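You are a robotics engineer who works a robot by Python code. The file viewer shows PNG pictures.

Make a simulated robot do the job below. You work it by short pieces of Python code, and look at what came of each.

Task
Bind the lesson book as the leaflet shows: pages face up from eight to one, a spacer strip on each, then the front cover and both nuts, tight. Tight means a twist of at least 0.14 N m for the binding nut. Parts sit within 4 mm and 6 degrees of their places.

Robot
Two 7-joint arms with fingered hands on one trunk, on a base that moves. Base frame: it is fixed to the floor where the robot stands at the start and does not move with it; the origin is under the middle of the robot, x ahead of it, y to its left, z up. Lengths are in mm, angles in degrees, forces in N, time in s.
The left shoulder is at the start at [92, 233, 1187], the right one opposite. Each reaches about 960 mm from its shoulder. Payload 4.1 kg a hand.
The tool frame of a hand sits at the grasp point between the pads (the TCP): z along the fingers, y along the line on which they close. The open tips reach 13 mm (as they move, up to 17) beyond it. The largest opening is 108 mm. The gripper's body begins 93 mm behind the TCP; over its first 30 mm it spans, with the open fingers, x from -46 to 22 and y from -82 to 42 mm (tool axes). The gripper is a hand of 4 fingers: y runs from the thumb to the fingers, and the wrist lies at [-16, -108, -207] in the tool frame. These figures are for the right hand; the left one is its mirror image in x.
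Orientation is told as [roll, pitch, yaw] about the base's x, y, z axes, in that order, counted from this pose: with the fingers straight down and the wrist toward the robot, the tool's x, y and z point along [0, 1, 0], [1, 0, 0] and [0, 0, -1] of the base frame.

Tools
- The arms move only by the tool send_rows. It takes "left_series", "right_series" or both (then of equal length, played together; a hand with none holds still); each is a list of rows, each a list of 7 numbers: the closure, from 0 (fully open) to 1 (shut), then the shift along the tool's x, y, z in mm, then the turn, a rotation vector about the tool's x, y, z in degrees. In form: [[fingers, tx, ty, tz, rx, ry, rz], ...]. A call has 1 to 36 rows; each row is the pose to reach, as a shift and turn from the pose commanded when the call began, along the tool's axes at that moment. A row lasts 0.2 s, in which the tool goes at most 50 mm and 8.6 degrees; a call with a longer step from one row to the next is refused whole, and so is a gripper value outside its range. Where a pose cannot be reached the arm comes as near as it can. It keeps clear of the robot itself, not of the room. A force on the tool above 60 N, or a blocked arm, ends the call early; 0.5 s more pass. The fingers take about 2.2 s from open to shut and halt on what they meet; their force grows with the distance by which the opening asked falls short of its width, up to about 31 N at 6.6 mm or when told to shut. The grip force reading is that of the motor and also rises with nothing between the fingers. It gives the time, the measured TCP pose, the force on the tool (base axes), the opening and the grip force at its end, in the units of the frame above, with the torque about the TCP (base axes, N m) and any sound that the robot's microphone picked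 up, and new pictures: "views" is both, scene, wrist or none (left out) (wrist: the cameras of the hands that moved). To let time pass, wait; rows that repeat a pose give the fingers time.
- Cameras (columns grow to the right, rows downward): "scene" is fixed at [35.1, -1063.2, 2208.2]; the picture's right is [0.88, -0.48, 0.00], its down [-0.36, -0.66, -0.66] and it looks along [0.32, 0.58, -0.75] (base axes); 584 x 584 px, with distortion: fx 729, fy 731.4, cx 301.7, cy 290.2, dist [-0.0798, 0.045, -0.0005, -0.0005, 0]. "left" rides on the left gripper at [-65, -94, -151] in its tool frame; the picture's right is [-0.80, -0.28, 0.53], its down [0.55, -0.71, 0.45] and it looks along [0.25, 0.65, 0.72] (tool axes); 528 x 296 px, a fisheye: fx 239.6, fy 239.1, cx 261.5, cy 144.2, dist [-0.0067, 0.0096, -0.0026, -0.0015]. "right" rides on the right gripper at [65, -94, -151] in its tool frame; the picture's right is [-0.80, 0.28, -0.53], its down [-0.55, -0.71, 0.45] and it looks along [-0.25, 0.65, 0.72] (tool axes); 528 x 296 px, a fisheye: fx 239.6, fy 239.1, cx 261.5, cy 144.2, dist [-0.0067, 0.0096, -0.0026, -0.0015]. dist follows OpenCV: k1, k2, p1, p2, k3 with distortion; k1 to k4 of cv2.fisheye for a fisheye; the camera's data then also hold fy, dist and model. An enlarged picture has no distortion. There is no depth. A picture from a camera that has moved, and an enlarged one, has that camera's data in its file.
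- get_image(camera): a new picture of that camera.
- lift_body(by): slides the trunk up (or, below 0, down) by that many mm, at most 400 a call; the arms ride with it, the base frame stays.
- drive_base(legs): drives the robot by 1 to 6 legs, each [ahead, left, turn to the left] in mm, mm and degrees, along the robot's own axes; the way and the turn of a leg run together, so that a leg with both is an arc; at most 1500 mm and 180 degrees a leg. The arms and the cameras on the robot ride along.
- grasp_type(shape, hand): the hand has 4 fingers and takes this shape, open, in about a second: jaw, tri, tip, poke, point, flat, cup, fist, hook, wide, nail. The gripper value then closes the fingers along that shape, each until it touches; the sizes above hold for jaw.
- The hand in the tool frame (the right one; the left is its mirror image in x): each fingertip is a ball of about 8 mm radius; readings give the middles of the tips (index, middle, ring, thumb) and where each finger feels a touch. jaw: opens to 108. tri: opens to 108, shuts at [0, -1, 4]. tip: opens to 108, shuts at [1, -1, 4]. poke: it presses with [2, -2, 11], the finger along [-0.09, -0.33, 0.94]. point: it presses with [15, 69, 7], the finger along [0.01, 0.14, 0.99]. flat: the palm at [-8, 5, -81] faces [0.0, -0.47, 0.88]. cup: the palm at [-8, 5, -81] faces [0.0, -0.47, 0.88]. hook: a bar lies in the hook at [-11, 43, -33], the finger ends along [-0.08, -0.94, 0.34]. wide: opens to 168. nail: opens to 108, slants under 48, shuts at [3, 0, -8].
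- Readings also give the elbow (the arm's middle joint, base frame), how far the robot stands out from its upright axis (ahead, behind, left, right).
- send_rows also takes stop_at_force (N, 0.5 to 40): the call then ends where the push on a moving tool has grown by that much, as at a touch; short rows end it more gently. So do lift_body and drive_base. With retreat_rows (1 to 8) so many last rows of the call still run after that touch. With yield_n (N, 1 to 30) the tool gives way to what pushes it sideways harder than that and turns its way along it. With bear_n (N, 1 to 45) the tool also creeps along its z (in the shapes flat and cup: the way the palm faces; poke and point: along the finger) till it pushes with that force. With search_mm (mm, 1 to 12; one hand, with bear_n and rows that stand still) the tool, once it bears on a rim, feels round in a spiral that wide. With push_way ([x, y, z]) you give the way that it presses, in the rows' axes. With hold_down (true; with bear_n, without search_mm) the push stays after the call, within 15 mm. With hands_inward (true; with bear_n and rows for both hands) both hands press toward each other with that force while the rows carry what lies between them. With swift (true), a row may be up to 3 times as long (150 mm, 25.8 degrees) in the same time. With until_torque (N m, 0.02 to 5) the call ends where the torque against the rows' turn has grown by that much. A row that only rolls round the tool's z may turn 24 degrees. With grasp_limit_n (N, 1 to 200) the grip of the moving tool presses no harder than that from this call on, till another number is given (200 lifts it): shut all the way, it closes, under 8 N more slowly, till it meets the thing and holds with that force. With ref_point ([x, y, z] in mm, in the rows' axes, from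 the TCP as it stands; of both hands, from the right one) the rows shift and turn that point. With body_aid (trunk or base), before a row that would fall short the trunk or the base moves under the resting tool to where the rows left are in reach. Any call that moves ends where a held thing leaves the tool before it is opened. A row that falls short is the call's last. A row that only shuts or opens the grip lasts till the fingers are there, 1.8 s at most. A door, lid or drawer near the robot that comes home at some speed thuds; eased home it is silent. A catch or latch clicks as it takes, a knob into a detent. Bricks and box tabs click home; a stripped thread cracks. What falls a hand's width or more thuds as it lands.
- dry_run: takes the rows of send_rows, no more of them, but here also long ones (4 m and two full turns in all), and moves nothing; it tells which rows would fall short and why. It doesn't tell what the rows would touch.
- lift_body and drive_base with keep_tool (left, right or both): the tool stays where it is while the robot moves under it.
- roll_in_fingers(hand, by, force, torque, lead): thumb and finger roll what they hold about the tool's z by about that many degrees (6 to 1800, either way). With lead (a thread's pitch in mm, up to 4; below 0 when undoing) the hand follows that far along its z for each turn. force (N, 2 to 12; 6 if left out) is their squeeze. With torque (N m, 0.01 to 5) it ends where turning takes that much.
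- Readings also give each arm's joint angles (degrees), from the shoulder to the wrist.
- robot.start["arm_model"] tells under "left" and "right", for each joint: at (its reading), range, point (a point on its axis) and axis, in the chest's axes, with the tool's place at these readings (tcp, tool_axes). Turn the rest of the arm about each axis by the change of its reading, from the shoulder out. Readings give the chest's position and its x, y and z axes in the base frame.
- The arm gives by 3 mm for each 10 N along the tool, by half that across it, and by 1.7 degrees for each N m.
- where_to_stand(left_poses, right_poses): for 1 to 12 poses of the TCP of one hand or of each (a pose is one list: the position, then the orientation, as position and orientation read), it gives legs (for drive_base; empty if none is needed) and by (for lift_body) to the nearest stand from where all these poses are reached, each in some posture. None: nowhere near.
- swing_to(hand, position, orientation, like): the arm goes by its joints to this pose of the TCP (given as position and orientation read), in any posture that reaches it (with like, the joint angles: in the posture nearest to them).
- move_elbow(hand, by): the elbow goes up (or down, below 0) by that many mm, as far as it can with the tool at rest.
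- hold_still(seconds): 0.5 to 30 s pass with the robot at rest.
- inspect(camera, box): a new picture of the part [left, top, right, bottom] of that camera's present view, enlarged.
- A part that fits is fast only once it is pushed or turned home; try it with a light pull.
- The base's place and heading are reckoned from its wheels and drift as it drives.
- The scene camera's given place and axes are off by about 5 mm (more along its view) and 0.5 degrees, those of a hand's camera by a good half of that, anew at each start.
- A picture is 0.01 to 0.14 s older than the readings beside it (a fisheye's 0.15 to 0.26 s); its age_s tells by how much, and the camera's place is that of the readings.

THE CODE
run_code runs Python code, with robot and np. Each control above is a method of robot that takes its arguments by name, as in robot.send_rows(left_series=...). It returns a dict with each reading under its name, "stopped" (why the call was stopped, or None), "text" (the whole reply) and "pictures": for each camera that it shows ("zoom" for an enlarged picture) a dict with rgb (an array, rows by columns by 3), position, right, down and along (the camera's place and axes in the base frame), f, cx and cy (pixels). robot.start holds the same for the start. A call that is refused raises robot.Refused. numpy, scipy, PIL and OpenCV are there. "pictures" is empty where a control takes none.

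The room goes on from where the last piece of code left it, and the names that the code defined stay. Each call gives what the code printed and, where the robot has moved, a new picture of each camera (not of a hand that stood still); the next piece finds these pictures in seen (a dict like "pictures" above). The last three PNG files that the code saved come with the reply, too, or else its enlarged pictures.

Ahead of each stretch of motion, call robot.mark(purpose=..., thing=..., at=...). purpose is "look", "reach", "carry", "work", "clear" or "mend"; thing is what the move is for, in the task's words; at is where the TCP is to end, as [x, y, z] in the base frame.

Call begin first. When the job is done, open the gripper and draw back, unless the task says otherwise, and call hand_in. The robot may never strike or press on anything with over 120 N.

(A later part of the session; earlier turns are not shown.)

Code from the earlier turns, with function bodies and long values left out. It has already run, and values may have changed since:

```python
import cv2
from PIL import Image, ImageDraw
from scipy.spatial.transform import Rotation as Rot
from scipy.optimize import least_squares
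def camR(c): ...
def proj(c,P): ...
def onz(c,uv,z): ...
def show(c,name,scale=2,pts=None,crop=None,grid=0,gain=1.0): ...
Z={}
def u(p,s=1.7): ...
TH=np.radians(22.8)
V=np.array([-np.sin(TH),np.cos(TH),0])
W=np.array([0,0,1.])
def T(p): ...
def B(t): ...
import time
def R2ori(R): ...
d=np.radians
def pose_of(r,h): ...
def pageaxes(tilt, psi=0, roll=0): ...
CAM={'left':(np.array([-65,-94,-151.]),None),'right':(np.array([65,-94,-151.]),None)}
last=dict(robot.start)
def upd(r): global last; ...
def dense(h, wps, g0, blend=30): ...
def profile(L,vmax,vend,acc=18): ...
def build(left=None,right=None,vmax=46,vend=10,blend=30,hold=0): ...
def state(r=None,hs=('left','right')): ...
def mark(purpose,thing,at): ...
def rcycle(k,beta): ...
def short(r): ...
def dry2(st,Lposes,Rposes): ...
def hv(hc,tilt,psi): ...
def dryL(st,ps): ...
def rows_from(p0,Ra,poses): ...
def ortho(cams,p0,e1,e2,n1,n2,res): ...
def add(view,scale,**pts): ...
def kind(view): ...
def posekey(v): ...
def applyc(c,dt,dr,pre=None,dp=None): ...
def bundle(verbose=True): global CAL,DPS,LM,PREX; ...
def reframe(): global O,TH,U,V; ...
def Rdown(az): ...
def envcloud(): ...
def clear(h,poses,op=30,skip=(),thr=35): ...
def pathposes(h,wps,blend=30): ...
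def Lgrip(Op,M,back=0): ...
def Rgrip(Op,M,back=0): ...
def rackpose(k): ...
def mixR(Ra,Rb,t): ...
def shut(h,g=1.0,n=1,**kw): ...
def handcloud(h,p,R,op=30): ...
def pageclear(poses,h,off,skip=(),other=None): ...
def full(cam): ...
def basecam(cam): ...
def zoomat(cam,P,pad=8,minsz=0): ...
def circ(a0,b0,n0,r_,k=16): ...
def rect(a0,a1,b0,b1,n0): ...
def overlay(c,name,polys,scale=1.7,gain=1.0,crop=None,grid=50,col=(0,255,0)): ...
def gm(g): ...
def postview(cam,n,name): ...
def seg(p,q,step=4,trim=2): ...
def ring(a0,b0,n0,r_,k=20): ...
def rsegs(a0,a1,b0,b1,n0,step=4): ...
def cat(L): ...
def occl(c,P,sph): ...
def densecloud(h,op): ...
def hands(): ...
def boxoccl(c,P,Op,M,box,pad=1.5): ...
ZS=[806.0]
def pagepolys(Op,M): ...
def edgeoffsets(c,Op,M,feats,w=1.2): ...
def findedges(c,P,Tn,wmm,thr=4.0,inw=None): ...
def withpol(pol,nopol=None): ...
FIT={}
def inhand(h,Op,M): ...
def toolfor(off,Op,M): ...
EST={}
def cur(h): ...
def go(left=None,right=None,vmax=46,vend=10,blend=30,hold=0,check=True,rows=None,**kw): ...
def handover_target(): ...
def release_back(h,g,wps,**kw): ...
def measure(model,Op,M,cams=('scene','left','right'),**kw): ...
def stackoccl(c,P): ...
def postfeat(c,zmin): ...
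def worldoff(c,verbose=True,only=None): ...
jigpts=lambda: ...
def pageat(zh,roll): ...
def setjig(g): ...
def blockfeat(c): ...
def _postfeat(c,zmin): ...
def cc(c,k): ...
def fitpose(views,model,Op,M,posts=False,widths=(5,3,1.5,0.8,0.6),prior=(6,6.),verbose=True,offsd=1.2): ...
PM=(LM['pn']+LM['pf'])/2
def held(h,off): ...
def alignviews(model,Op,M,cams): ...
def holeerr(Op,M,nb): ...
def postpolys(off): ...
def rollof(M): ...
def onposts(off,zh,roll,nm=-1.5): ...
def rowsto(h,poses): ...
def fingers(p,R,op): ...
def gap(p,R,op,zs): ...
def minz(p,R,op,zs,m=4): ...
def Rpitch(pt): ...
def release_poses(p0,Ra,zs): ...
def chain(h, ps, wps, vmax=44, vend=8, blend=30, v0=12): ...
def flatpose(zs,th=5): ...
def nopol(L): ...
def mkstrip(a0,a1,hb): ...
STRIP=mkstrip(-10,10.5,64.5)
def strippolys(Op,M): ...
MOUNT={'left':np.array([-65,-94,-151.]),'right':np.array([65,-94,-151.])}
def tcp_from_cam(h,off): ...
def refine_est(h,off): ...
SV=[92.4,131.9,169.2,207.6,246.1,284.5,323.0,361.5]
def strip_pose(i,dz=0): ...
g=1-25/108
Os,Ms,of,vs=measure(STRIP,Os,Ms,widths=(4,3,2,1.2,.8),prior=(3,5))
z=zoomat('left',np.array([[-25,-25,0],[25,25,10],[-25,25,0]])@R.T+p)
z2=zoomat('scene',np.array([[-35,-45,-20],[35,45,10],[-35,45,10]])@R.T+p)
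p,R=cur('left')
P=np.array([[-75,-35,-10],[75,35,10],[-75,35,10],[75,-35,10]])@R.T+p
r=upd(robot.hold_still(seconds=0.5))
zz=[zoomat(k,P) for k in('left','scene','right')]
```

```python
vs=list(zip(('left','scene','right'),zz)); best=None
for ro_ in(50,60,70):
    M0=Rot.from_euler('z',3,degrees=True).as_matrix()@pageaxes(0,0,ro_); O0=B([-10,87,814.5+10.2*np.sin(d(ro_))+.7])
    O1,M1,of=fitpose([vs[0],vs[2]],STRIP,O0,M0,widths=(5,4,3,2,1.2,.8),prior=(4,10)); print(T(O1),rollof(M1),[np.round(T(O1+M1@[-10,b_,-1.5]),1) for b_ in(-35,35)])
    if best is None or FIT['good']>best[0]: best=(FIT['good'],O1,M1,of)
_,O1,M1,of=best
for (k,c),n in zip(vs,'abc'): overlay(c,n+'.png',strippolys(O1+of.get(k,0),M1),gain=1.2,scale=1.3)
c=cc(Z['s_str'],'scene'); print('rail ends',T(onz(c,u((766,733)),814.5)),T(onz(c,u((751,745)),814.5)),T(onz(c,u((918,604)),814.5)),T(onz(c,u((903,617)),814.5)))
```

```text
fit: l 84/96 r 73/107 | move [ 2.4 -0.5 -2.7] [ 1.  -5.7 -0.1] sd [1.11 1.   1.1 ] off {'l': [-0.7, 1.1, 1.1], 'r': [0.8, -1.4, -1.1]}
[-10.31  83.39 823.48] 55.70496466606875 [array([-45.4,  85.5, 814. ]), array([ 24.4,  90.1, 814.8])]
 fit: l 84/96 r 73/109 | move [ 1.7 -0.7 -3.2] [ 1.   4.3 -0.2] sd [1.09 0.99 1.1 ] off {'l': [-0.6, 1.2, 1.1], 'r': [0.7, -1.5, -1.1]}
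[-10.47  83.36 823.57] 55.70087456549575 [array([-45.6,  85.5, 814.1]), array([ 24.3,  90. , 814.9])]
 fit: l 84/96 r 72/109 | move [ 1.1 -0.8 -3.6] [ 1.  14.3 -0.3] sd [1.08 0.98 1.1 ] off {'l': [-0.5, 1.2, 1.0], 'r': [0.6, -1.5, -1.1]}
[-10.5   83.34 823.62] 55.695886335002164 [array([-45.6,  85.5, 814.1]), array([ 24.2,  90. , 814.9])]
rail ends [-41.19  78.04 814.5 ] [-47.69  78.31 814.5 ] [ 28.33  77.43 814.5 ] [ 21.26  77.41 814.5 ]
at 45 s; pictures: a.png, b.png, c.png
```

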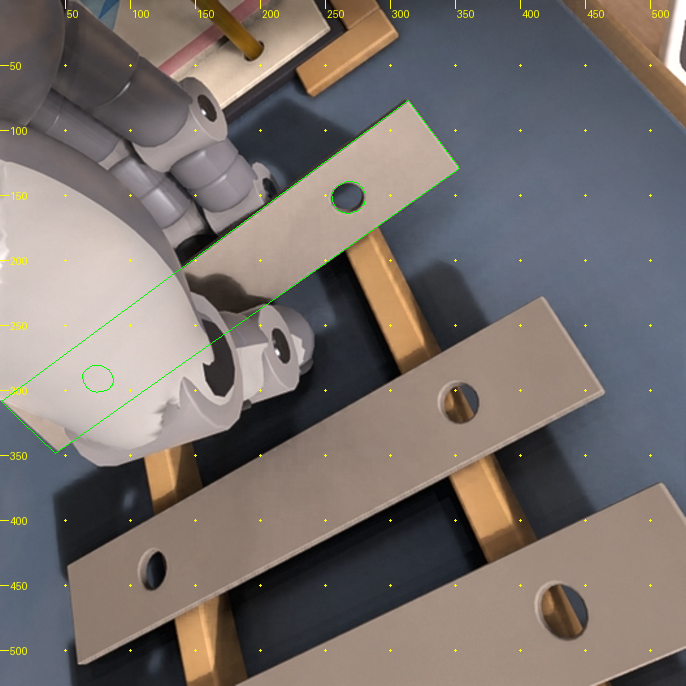

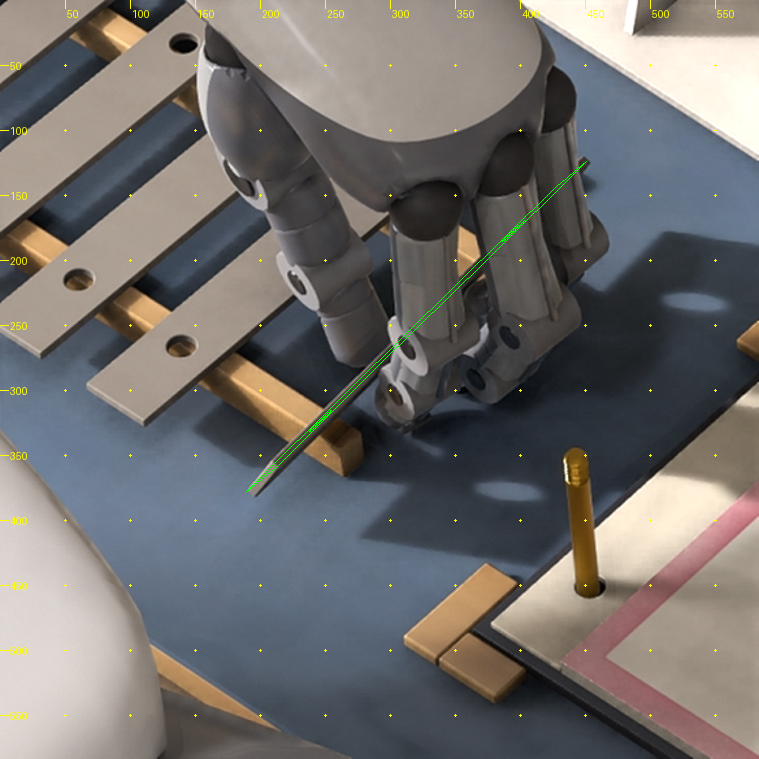

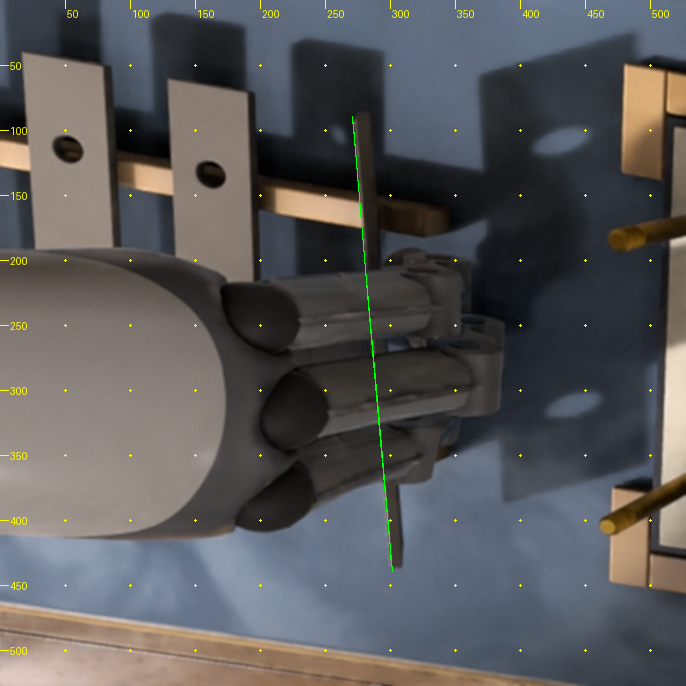

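```python
p,R=cur('left'); G=lambda op:1-op/108
ps=[(G(8),p+V*s_,R) for s_ in(2,5,8,9.5)]+[(G(op),p+V*(9.5-(op-8)/2-.5),R) for op in(13,19,25,31)]+[(G(31),p+V*(-2.5)+W*2.6,R)]*2
mark('mend','spacer strip',ps[-1][1])
r=go(rows=rowsto('left',ps),views='both'); print(last['left_fingertips'])
P=np.array([[-75,-35,-10],[75,35,10],[-75,35,10],[75,-35,10]])@R.T+p
zz=[zoomat(k,P) for k in('left','scene','right')]
show(np.hstack([cv2.resize(z['rgb'],(528,528)) for z in zz]),'a.png',1,gain=1.2)
```

```text
t 47.7 rows 10 stopped None []
left T [-16.1  87.4 818.5] ori [0.0, -0.1, -66.7] F [-0.1, 0.0, 0.0] tq [-0.02, 0.01, -0.01] open 29.4 grip 0.0 q [ 23  45 -34 106  79 -73 -53]
[[-8.5, 22.7, 4.1], [9.8, 22.8, 4.3], [27.3, 23.3, -0.1], [0.9, -24.1, 3.8]]
at 48 s; pictures: scene, left, a.png
```

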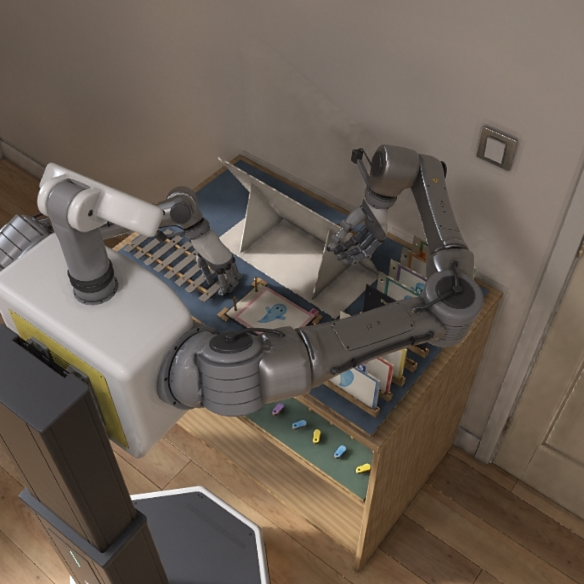

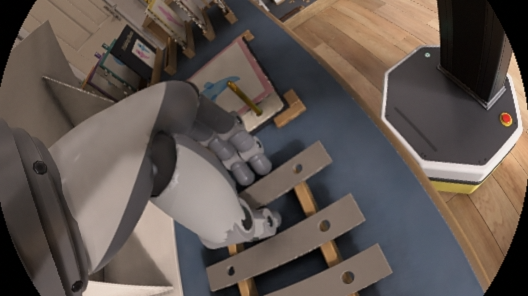

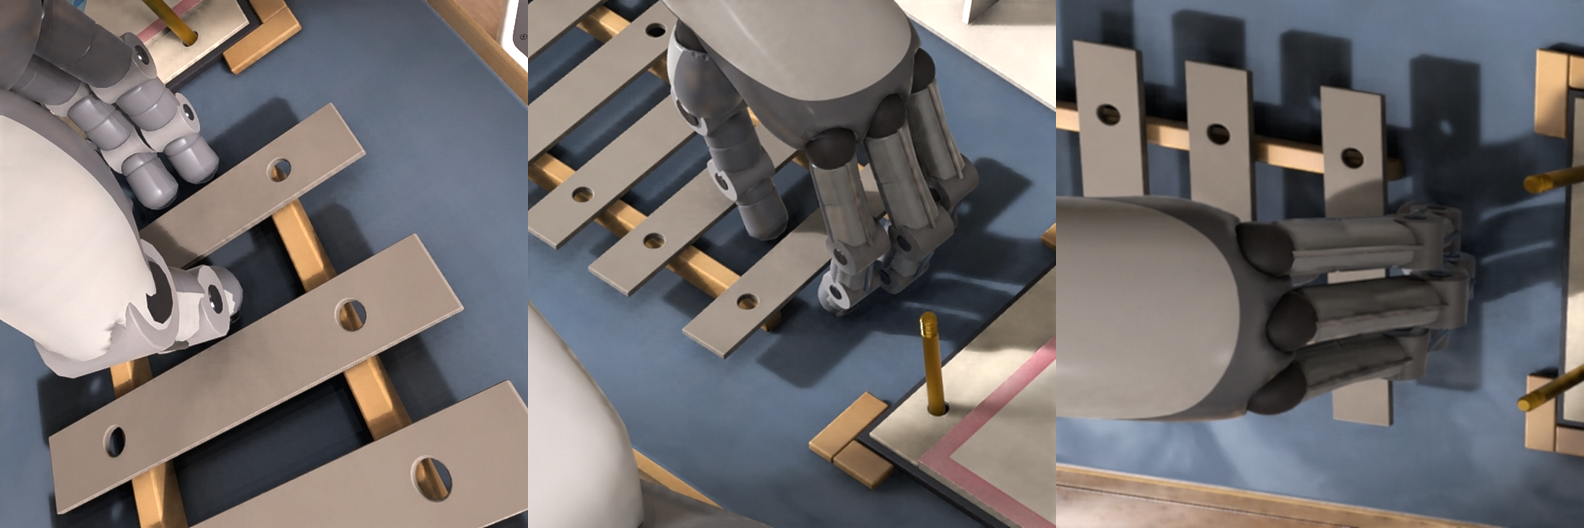

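```python
SZ=816.0
def stripfeat(idx):
    L=[]
    for i in idx:
        P,Tn,_=STRIP['fine']; M_=pageaxes(0); L.append((P@M_.T+B([-10,SV[i],SZ]),Tn@M_.T))
    return cat(L)
def handvsstrips(idx,verbose=True):
    Pw,Tw=stripfeat(idx); p,R=cur('left')
    cs=[zoomat('left',[B([-78,SV[idx[0]]-14,SZ]),B([-78,SV[idx[-1]]+14,SZ]),B([-20,SV[idx[0]]-14,SZ]),B([-20,SV[idx[-1]]+14,SZ])],pad=2),zoomat('left',[B([58,SV[idx[0]],SZ]),B([58,SV[idx[-1]]+14,SZ]),B([-20,SV[idx[0]],SZ]),B([-20,SV[idx[-1]]+14,SZ])],pad=2)]
    x=np.zeros(6); sph=hands(); mv=lambda P,x:P+x[:3]+np.cross(x[3:]/100,P-p)
    for w in(2.5,1.5,.8,.6):
        D=[]
        for c in cs:
            ok,e,nr,ppm=findedges(c,mv(Pw,x),Tw,w); ok&=~occl(c,Pw,sph); D.append((c,Pw[ok],e[ok],nr[ok],ppm[ok]))
        f=lambda x:np.concatenate([((proj(c,mv(P,x))-e)*nr).sum(1)/ppm for c,P,e,nr,ppm in D])
        def res(x): o=f(x)/max(.15,w/5); return np.r_[np.sign(o)*np.sqrt(np.log1p(o*o))*.6,x[:3]/1.5,x[3:]/0.25]
        s=least_squares(res,x); x=s.x
    pc=tcp_from_cam('left',x[:3]); o=f(x)
    if verbose: print(' hand by camera',np.round(T(pc),1),'reading',np.round(T(pose_of(last,'left')[0]),1),'est',np.round(T(p),1),'sd',np.round(np.sqrt(np.diag(np.linalg.inv(s.jac.T@s.jac)))[:3],2),(np.abs(o)<.3).sum(),len(o),np.round(x[3:]/1.745,2))
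    return pc
pc=handvsstrips([1,2]); handvsstrips([1]); handvsstrips([1,2,3])
Os,Ms,of,vs=measure(STRIP,B([-10,85,SZ]),Rot.from_euler('z',2,degrees=True).as_matrix()@pageaxes(0),widths=(4,3,2,1.2,.8),prior=(2,2)); print(T(Os),np.degrees(Rot.from_matrix(Ms@pageaxes(0).T).as_rotvec()))
p,R=cur('left'); tips=np.array(last['left_fingertips'])@R.T+pc
def ballpoly(c,P,r_=8):
    v=P-c['position']; v/=np.linalg.norm(v); e=np.cross(v,W); e/=np.linalg.norm(e); t=np.linspace(0,2*np.pi,25); return P+r_*(np.cos(t)[:,None]*e+np.sin(t)[:,None]*np.cross(v,e))
z=zoomat('scene',tips,pad=12); overlay(z,'a.png',[ballpoly(z,t_) for t_ in tips],scale=1.3,gain=1.2)
c=full('left'); pl=c['position']-(camR(c).T@CAM['left'][1])@MOUNT['left']; tl=np.array(last['left_fingertips'])@(camR(c).T@CAM['left'][1]).T+pl
z=zoomat('left',tl,pad=16); overlay(z,'b.png',[ballpoly(z,t_) for t_ in tl],scale=1.3,gain=1.2)
```

```text
hand by camera [-16.2  84.2 818.5] reading [-16.1  87.4 818.5] est [-16.5  87.4 818.6] sd [0.07 0.02 0.15] 335 348 [0.02 0.22 0.01]
 hand by camera [-16.5  84.3 819. ] reading [-16.1  87.4 818.5] est [-16.5  87.4 818.6] sd [0.13 0.03 0.24] 159 173 [0.   0.04 0.1 ]
 hand by camera [-16.3  84.2 818.5] reading [-16.1  87.4 818.5] est [-16.5  87.4 818.6] sd [0.06 0.02 0.14] 446 470 [-0.02  0.16  0.05]
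 fit: s 98/108 l 101/103 r 91/103 | move [-0.1 -0.5  0.4] [ 0.2  0.8 -0.8] sd [0.67 0.72 0.78] off {'l': [-1.6, 1.7, 1.5], 'r': [2.0, -1.4, -1.3], 's': [-0.5, -0.3, -0.1]}
[-10.46  85.09 816.44] [0.78 0.17 1.24]
at 48 s; pictures: a.png, b.png
```

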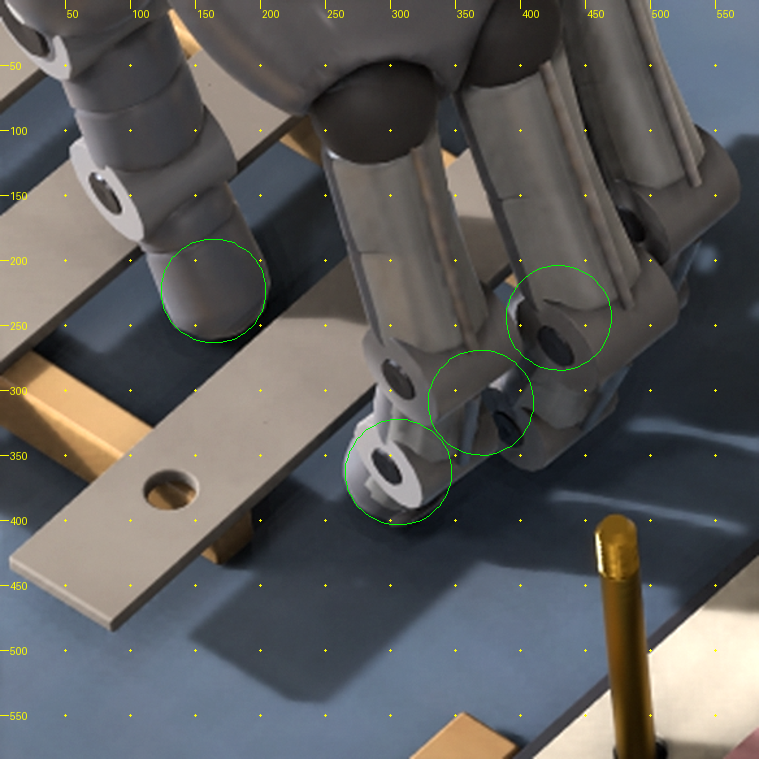

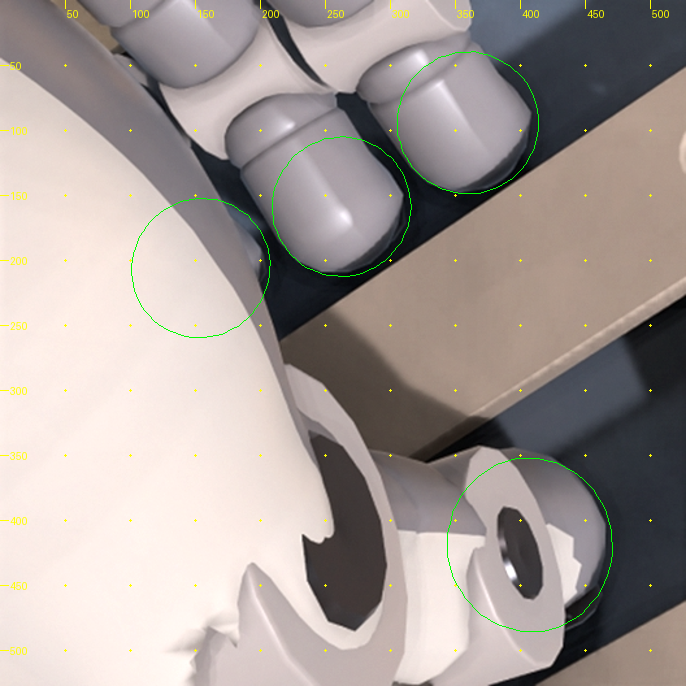

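```python
EST['left']=(pc,cur('left')[1]); p,R=cur('left'); mark('mend','spacer strip',p+W*1.6)
r=go(rows=rowsto('left',[(G(31),p+W*1.6,R)]))
pc=handvsstrips([1,2])
if abs(pc[2]-820.2)<0.9:
    r=shut('left',grasp_limit_n=5,views='both'); pc=handvsstrips([1,2])
```

```text
t 48.0 rows 1 stopped None []
left T [-17.3  86.4 820.5] ori [0.0, -0.1, -66.7] F [0.0, 0.0, -0.6] tq [0.02, 0.02, 0.0] open 29.4 grip 0.0 q [ 23  45 -34 106  79 -73 -53]
 hand by camera [-16.7  84.7 818.9] reading [-17.3  86.4 820.5] est [-16.4  84.6 820.2] sd [0.06 0.02 0.14] 388 397 [0.06 0.24 0.01]
at 48 s; pictures: scene, 268_zoom.png, 269_zoom.png
```

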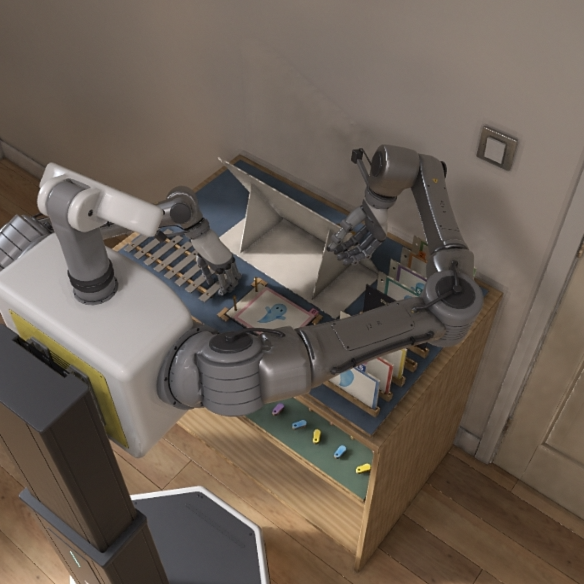

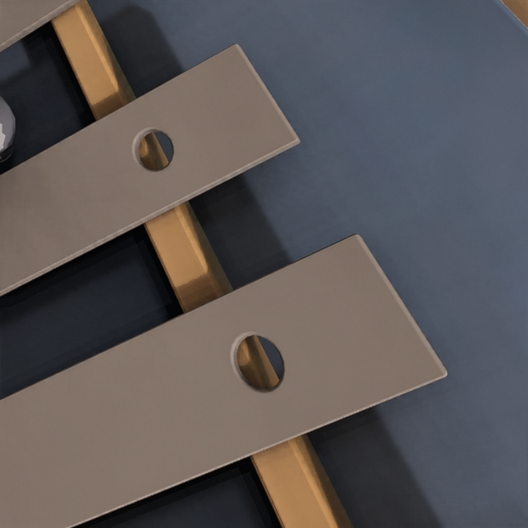

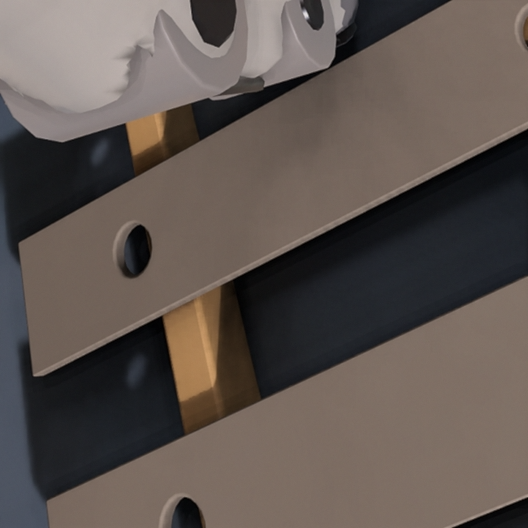

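```python
pc=handvsstrips([1,2]); time.sleep(0.6); pc=handvsstrips([1,2]); show(np.zeros((8,8,3),np.uint8),'a.png',1)
```

```text
hand by camera [-16.7  84.7 818.9] reading [-17.3  86.4 820.5] est [-16.4  84.6 820.2] sd [0.06 0.02 0.14] 389 397 [0.06 0.24 0.01]
 hand by camera [-16.7  84.7 818.9] reading [-17.3  86.4 820.5] est [-16.4  84.6 820.2] sd [0.06 0.02 0.14] 389 397 [0.06 0.24 0.02]
at 48 s; pictures: a.png
```

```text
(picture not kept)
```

```python
r=shut('left',grasp_limit_n=5,n=2,views='both'); pc=handvsstrips([1,2])
Os,Ms,of,vs=measure(STRIP,Os,Ms,widths=(4,3,2,1.2,.8),prior=(2,3)); print(T(Os),np.degrees(Rot.from_matrix(Ms@pageaxes(0).T).as_rotvec()))
p,R=cur('left'); z=zoomat('left',np.array([[-25,-25,0],[25,25,10],[-25,25,0]])@R.T+p); z2=zoomat('scene',np.array([[-35,-45,-20],[35,45,10],[-35,45,10]])@R.T+p)
show(np.hstack([z['rgb'],cv2.resize(z2['rgb'],(528,528))]),'a.png',1.3,gain=1.2)
```

```text
t 49.3 None ['left_touch: [[-8.7, 10.3, 4.7], [9.2, 10.6, 3.6], [27.0, 8.7, 3.3], [1.0, -10.5, 2.6]]']
left T [-17.3  86.4 820.5] ori [0.0, -0.1, -66.7] F [-0.8, 0.2, -0.2] tq [-0.02, -0.03, 0.0] open 19.7 grip 5.1 q [ 23  45 -34 106  79 -73 -53]
[[-8.6, 16.8, 3.6], [9.6, 16.9, 3.2], [26.9, 13.9, -0.3], [0.4, -16.6, 3.8]]
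 hand by camera [-16.3  84.5 820.1] reading [-17.3  86.4 820.5] est [-16.4  84.6 820.2] sd [0.06 0.02 0.14] 389 395 [0.05 0.22 0.02]
 fit: s 86/94 l 91/94 r 93/103 | move [-0.   0.2  0.7] [-0.2  1.9  3. ] sd [0.67 0.72 0.78] off {'l': [-0.3, 1.8, 1.3], 'r': [1.5, -1.3, -0.9], 's': [-1.1, -0.4, -0.1]}
[-10.3   85.08 817.15] [2.44 1.06 4.29]
at 49 s; pictures: scene, left, a.png
```

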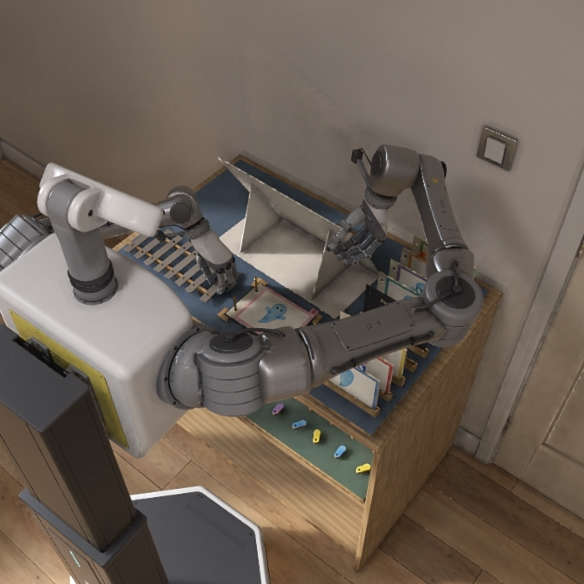

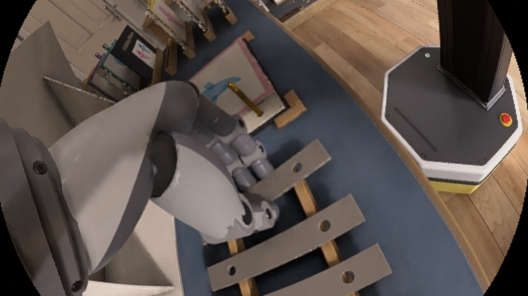

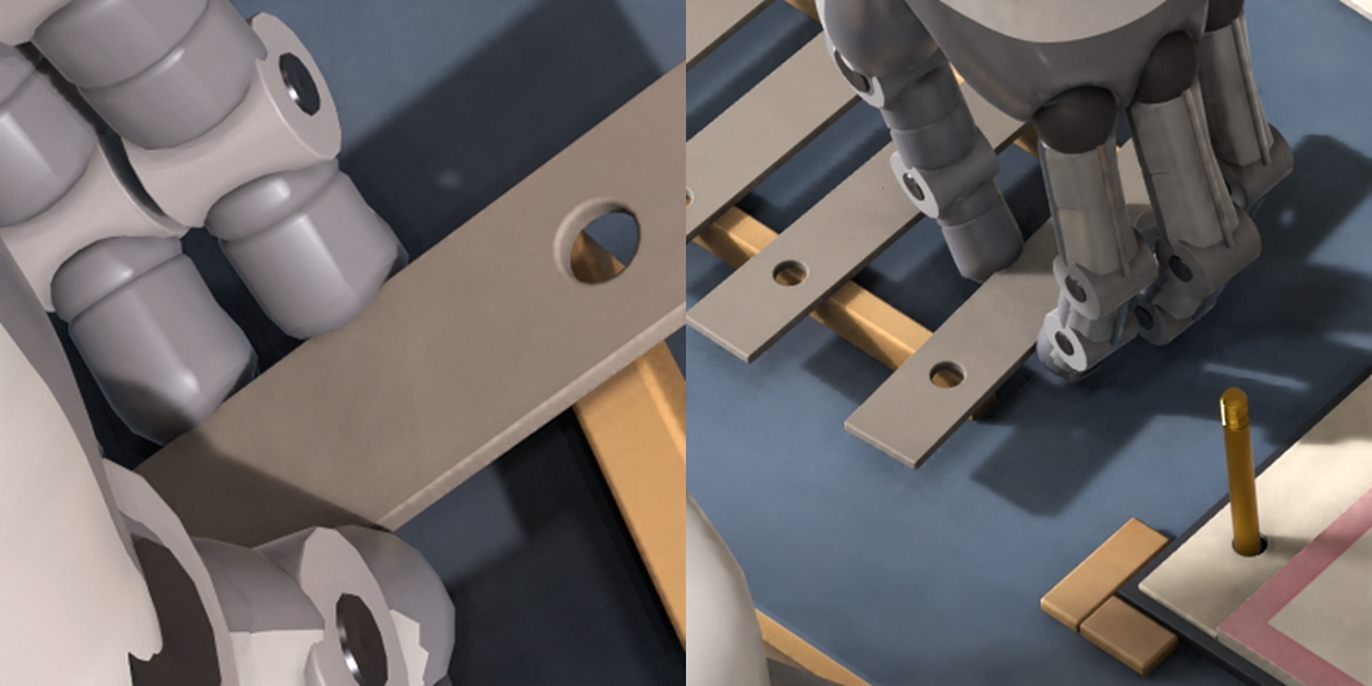

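```python
EST['left']=(pc,cur('left')[1]); offS=inhand('left',Os-[0,0,.4],Ms); print(offS[0])
def strip_on(off,zh):
    Mt=Rot.from_euler('z',np.arctan2(*(LM['pf']-LM['pn'])[[1,0]])-TH).as_matrix()@pageaxes(0); return toolfor(off,np.array([PM[0],PM[1],zh]),Mt)
p0,Ra=cur('left'); p,R=strip_on(offS,PM[2]+9); print(T(p),R2ori(R))
mark('carry','spacer strip',p)
r=go(left=[(1,p0+W*55-V*8,Ra),(1,p+W*8+V*15,R),(1,p,R)],vmax=28,vend=5,blend=16,hold=1,views='both'); print(last['left_fingertips'])
Os,Ms=held('left',offS); vs=alignviews(STRIP,Os,Ms,('scene','left','right'))
Os,Ms,of=fitpose(vs,STRIP,Os,Ms,posts=True,widths=(5,4,3,2,1.2,.8,.6),prior=(4,6)); print(holeerr(Os,Ms,-1.5),rollof(Ms),inhand('left',Os,Ms)[0])
for (k,c),n in zip(vs,'abc'): overlay(c,n+'.png',strippolys(Os+of[k],Ms)+postpolys(of[k]),gain=1.2,scale=1.3)
```

```text
[ 6.05 -0.65  3.3 ]
[ -5.82   0.5  871.3 ] [  0.11  -2.72 -70.83]
t 51.1 rows 8 stopped None ['left_touch: [[-9.3, 11.1, 4.1], [9.2, 11.1, 5.3], -, [-0.2, -9.6, 4.7]]']
left T [ -6.2   2.9 871.9] ori [0.0, -2.6, -70.4] F [0.1, -0.5, -0.2] tq [-0.03, 0.0, 0.03] open 17.6 grip 5.0 q [ 30  39 -36 110  79 -76 -45]
[[-8.0, 17.6, 4.0], [9.6, 16.9, 3.2], [26.6, 11.7, 0.4], [0.4, -16.6, 3.8]]
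 fit: s 21/37 sP 53/64 l 69/81 lP 38/46 r 6/12 rP 32/47 | move [-2.6 -0.5 -0.1] [-1.1 -8.1  0.5] sd [0.1  0.12 0.2 ] off {'l': [-0.8, -0.9, 1.8], 'r': [1.4, -0.9, -1.5], 's': [-0.3, 0.0, -0.1]}
[array([-0.66,  2.95,  8.08]), array([-0.82,  3.85,  6.5 ])] 8.066539580925417 [ 5.35 -3.12  3.68]
at 51 s; pictures: scene, left, a.png, b.png, c.png
```

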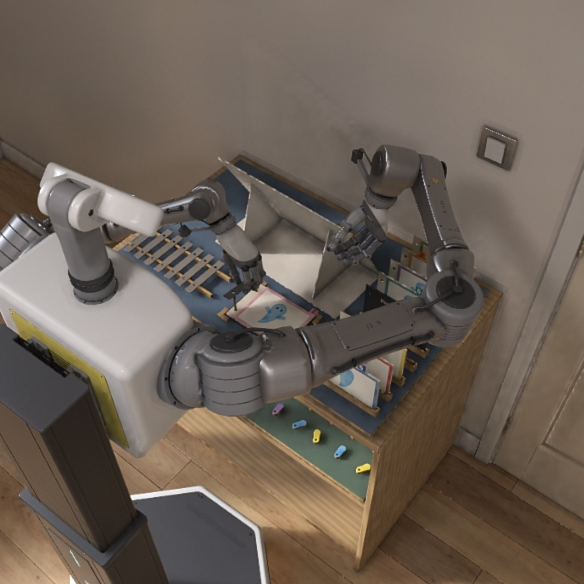

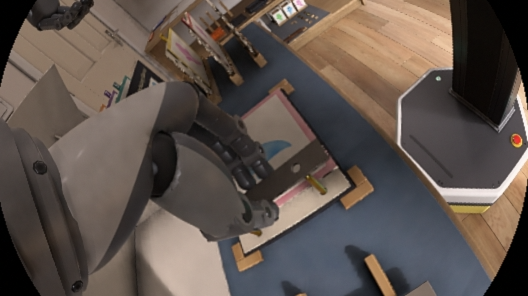

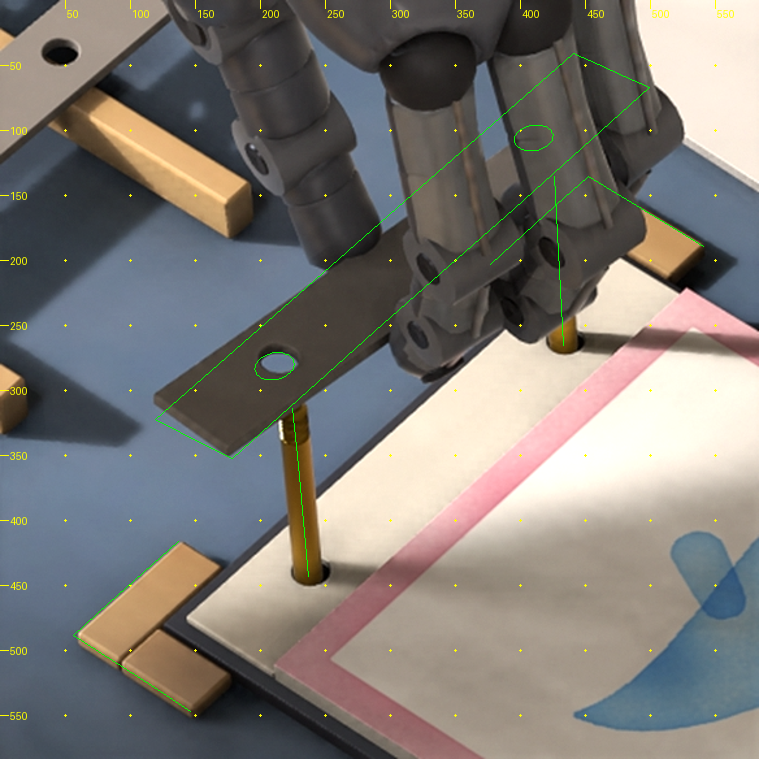

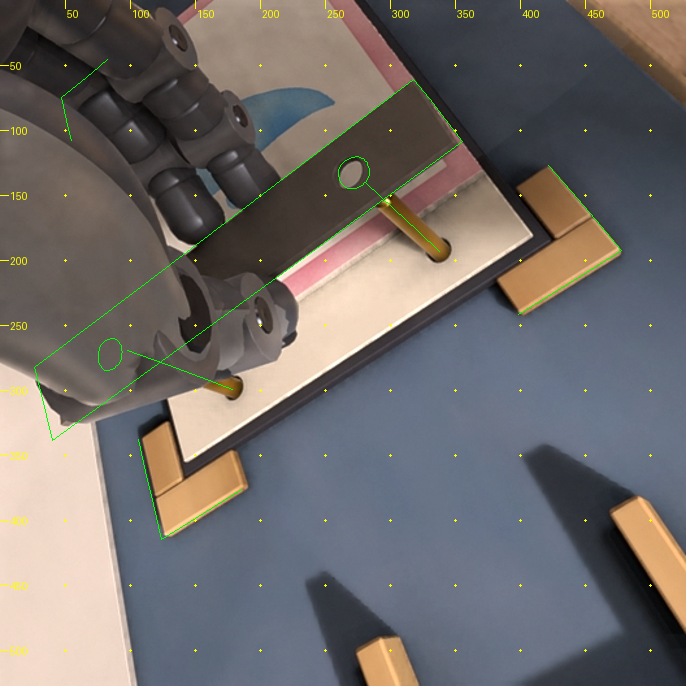

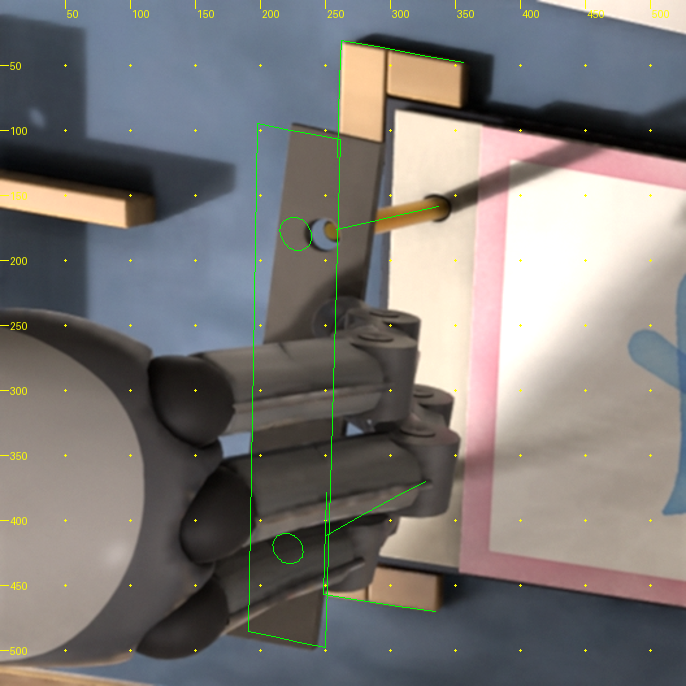

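```python
def multifit(vs,model,Op,M,starts,pivot,posts=True,prior=(4,8),widths=(4,3,2,1.2)):
    res_=[]
    for rv in starts:
        Q=Rot.from_rotvec(M@np.radians(rv)).as_matrix(); O1,M1,of=fitpose(vs,model,pivot+Q@(Op-pivot),Q@M,posts=posts,widths=widths,prior=prior,verbose=False); res_.append((FIT['good'],O1,M1))
    print(' starts',[int(x[0]) for x in res_]); _,O1,M1=max(res_,key=lambda x:x[0])
    return fitpose(vs,model,O1,M1,posts=posts,widths=(2,1.2,.8,.6),prior=prior)
O0,M0=held('left',offS)
Os,Ms,of=multifit(vs,STRIP,O0,M0,[(p_,0,y_) for p_ in(0,-5,-10) for y_ in(0,-4)],O0-6*M0[:,1])
print(holeerr(Os,Ms,-1.5),'roll',rollof(Ms),'pitch',np.degrees(np.arcsin(Ms[2,1])),inhand('left',Os,Ms))
for (k,c),n in zip(vs,'abc'): overlay(c,n+'.png',strippolys(Os+of[k],Ms)+postpolys(of[k]),gain=1.5,scale=1.3)
```

```text
starts [216, 323, 319, 267, 316, 323]
 fit: s 51/59 sP 49/67 l 45/51 lP 38/45 r 79/86 rP 30/40 | move [-0.8 -0.  -1.3] [-0.  -0.6 -0.3] sd [0.1  0.1  0.21] off {'l': [-0.7, -0.8, 2.0], 'r': [1.2, -0.7, -1.3], 's': [-0.3, -0.0, -0.1]}
[array([-0.66,  4.66,  8.45]), array([-1.22,  1.01,  1.09])] roll -0.49033935398847955 pitch -5.276808955534457 (array([ 5.31, -2.44,  6.23]), array([[ 0.03,  1.  ,  0.09],
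       [ 1.  , -0.03,  0.05],
       [ 0.06,  0.09, -0.99]]))
at 51 s; pictures: a.png, b.png, c.png
```

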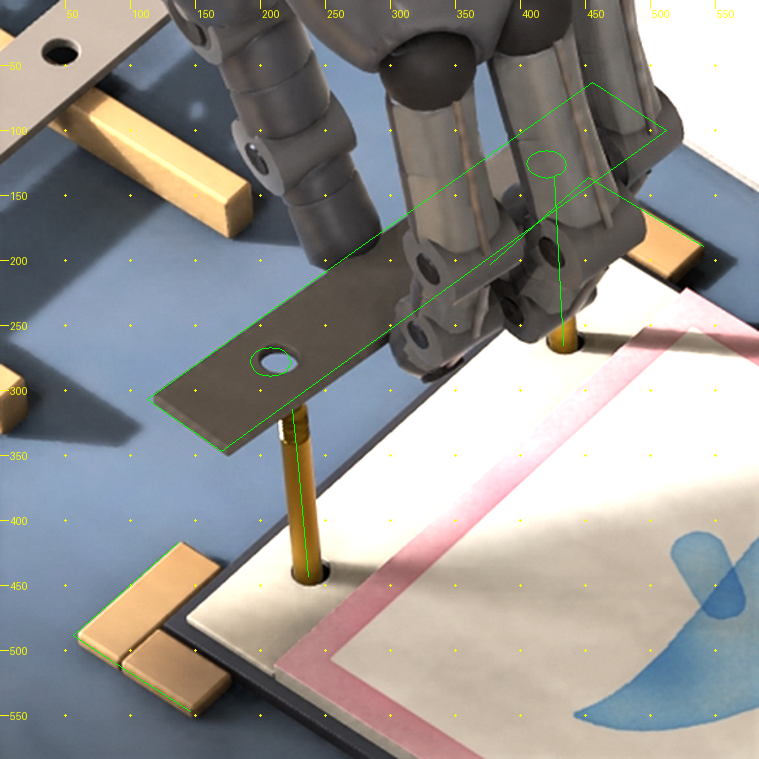

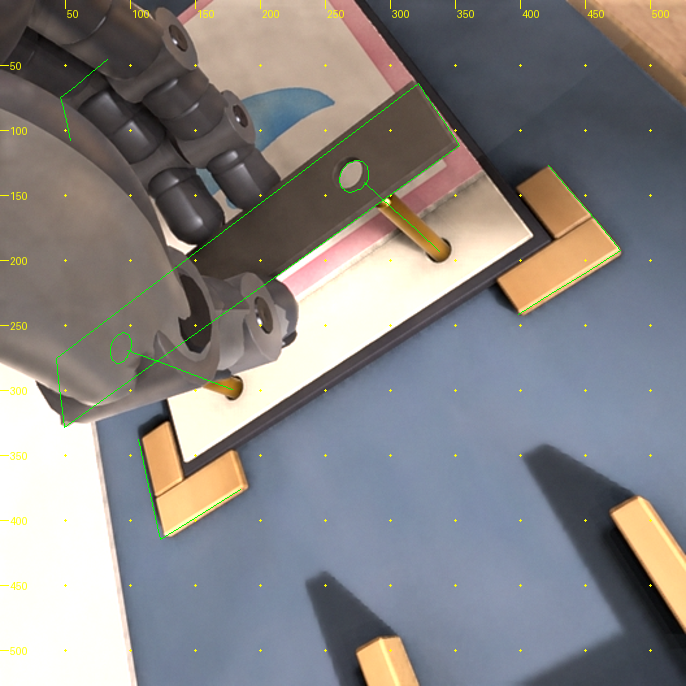

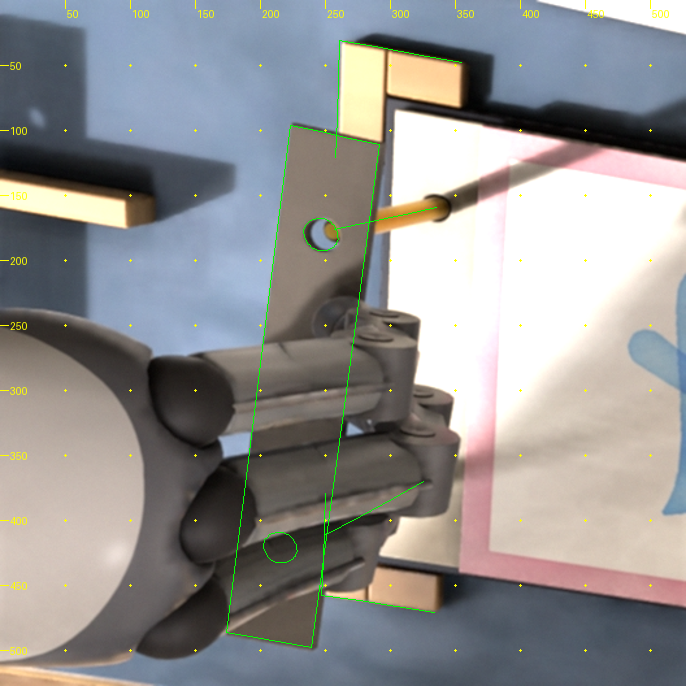

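```python
r=upd(robot.hold_still(seconds=0.5)); print(last['left_fingertips'],last.get('left_touch'),last['left_opening'])
vs=alignviews(STRIP,Os,Ms,('scene','left','right'))
Os,Ms,of=multifit(vs,STRIP,Os,Ms,[(0,0,0),(-3,0,0),(0,0,-2)],Os-6*Ms[:,1])
print(holeerr(Os,Ms,-1.5),'roll',rollof(Ms),'pitch',np.degrees(np.arcsin(Ms[2,1])),inhand('left',Os,Ms)[0],T(tcp_from_cam('left',of['left'])),T(cur('left')[0]))
for (k,c),n in zip(vs,'abc'): overlay(c,n+'.png',strippolys(Os+of[k],Ms)+postpolys(of[k]),gain=1.5,scale=1.3)
```

```text
[[-8.0, 17.6, 4.0], [9.6, 16.9, 3.2], [26.6, 11.7, 0.4], [0.4, -16.6, 3.8]] [[-9.2, 11.5, 4.1], [9.0, 12.1, 4.9], None, [0.4, -10.1, 4.8]] 17.6
 starts [255, 283, 257]
 fit: s 61/67 sP 53/65 l 37/51 lP 35/40 r 80/89 rP 26/37 | move [-0.2 -0.3 -0.3] [-0.2  0.6  0.1] sd [0.1  0.1  0.18] off {'l': [-0.2, 0.5, 0.9], 'r': [1.3, -1.3, -1.5], 's': [-0.3, 0.0, -0.1]}
[array([-1.19,  3.71,  8.71]), array([-1.77, -0.49,  1.37])] roll -0.30453873290219763 pitch -5.259805521322597 [ 4.87 -1.17  6.01] [ -6.42   1.66 871.39] [ -6.01   1.59 871.57]
at 52 s; pictures: scene, a.png, b.png, c.png
```

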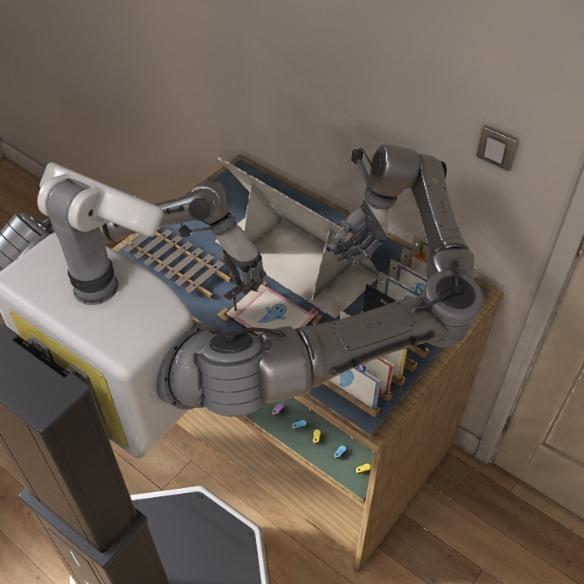

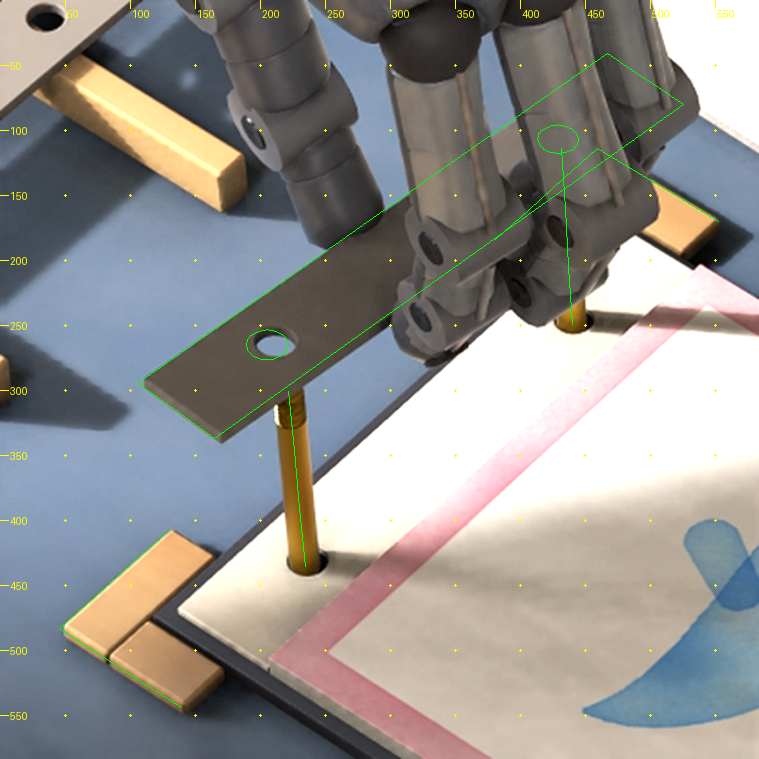

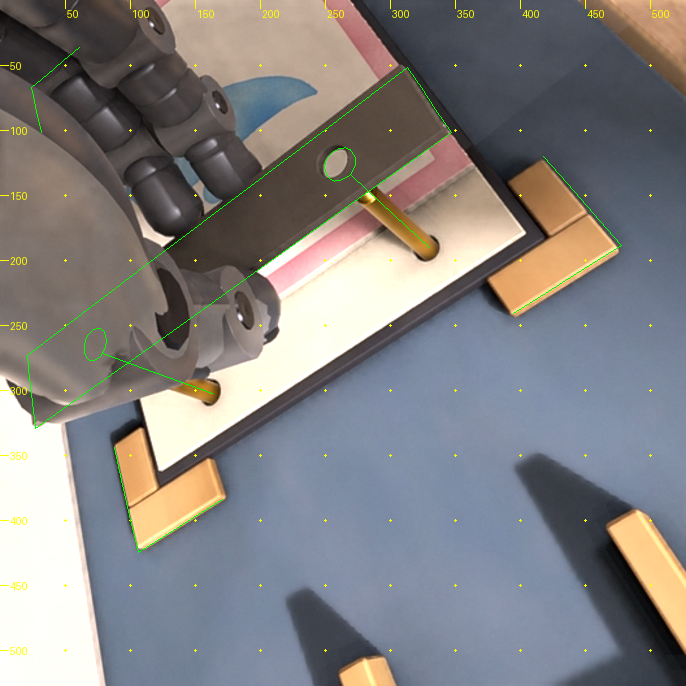

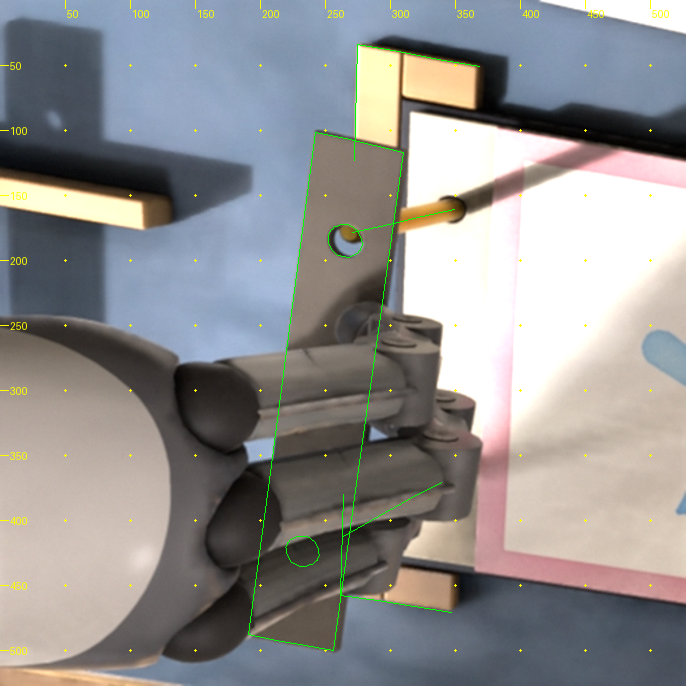

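```python
def silmodel(a0,a1,hb,nt,nb,step=2,rh=3.95,extra=None,sides=(0,1,2,3)):
    def f(c,Op,M):
        o=M.T@(c['position']-Op); L=[]
        for j,(p,q,nout) in enumerate([((a0,-hb),(a1,-hb),(0,-1)),((a1,-hb),(a1,hb),(1,0)),((a1,hb),(a0,hb),(0,1)),((a0,hb),(a0,-hb),(-1,0))]):
            if j not in sides: continue
            n_=nb if (o[:2]-np.array(p))@np.array(nout)>0 else nt
            L.append(seg((*p,n_),(*q,n_),step))
        for b0 in(40,-40):
            for n1,n2 in((nt,nb),(nb,nt)):
                P,Tn=ring(0,b0,n1,rh,48); X=P+(P-o)*((n2-n1)/(P[:,2]-o[2]))[:,None]; k=np.hypot(X[:,0],X[:,1]-b0)<rh-0.35
                L.append((P[k],Tn[k]))
        P,Tn,I=nopol(L)
        if extra is not None: P,Tn,I=[np.vstack(x) for x in zip((P,Tn,I),extra)]
        return P,Tn,I
    return f
STRIP0=STRIP
# thickness from a lit strip on the rails
c=zoomat('scene',rect(-12,12,-66,66,0)@pageaxes(0).T+B([-10,SV[2],SZ])); O2,M2,of2=fitpose([('scene',c)],STRIP0,B([-10,SV[2],SZ]),pageaxes(0),widths=(1.5,.8,.6),prior=(.5,.05),offsd=.01)
for nb in(-1,-1.5,-2): print(nb,edgeoffsets(c,O2,M2,[seg((-10,-64.5,nb),(10.5,-64.5,nb),1),seg((10.5,-64,nb),(10.5,64,nb),2)],w=.8))
sm=silmodel(-10,10.5,64.5,1.5,-1.5); STRIP=dict(coarse=sm,fine=sm,box=(-10,10.5,-64.5,64.5))
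Os,Ms,of=multifit(vs,STRIP,Os,Ms,[(0,0,0),(0,5,0),(0,-5,0),(0,0,2)],Os-6*Ms[:,1])
print(holeerr(Os,Ms,-1.5),'roll',rollof(Ms),'pitch',np.degrees(np.arcsin(Ms[2,1])),inhand('left',Os,Ms)[0])
def dots(c,model,Op,M,scale=1.3,gain=1.5,off=0):
    mod=model['fine']; Pm=(mod(c,Op,M) if callable(mod) else mod)[0]; P=np.vstack([Pm@M.T+Op,postfeat(c,ZS[0]+2)[0]])+off; P=P[~occl(c,P,hands())]
    a=cv2.resize(np.clip(c['rgb']*gain,0,255).astype(np.uint8),(int(528*scale),)*2,interpolation=cv2.INTER_CUBIC); s_=528*scale/c['rgb'].shape[0]
    for x_,y_ in (proj(c,P)+.5)*s_-.5:
        if 0<=x_<a.shape[1]-1 and 0<=y_<a.shape[0]-1: a[int(round(y_)),int(round(x_))]=(0,255,0)
    return a
for (k,c),n in zip(vs,'abc'): Image.fromarray(dots(c,STRIP,Os,Ms,1.5,off=of[k])).save(n+'.png')
```

```text
fit: s 193/207 | move [-0.5 -0.   0.4] [-0.  0.  0.] sd [0.11 0.32 0.35] off {'s': [-0.0, 0.0, 0.0]}
-1 [-64.87, 10.75]
-1.5 [-64.58, 10.39]
-2 [-64.3, 10.03]
 starts [360, 358, 359, 359]
 fit: s 85/93 sP 53/64 l 79/99 lP 37/40 r 44/59 rP 10/18 | move [-0.   0.4 -0.2] [ 0.1  0.1 -0.2] sd [0.08 0.09 0.16] off {'l': [-0.2, 0.4, 0.7], 'r': [0.8, -0.1, -0.1], 's': [-0.3, 0.1, -0.1]}
[array([-0.1 ,  2.63,  9.97]), array([-0.69, -1.59,  2.52])] roll -0.7071933969355362 pitch -5.344625030807251 [ 6.03 -0.1   4.85]
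at 52 s; pictures: a.png, b.png, c.png
```

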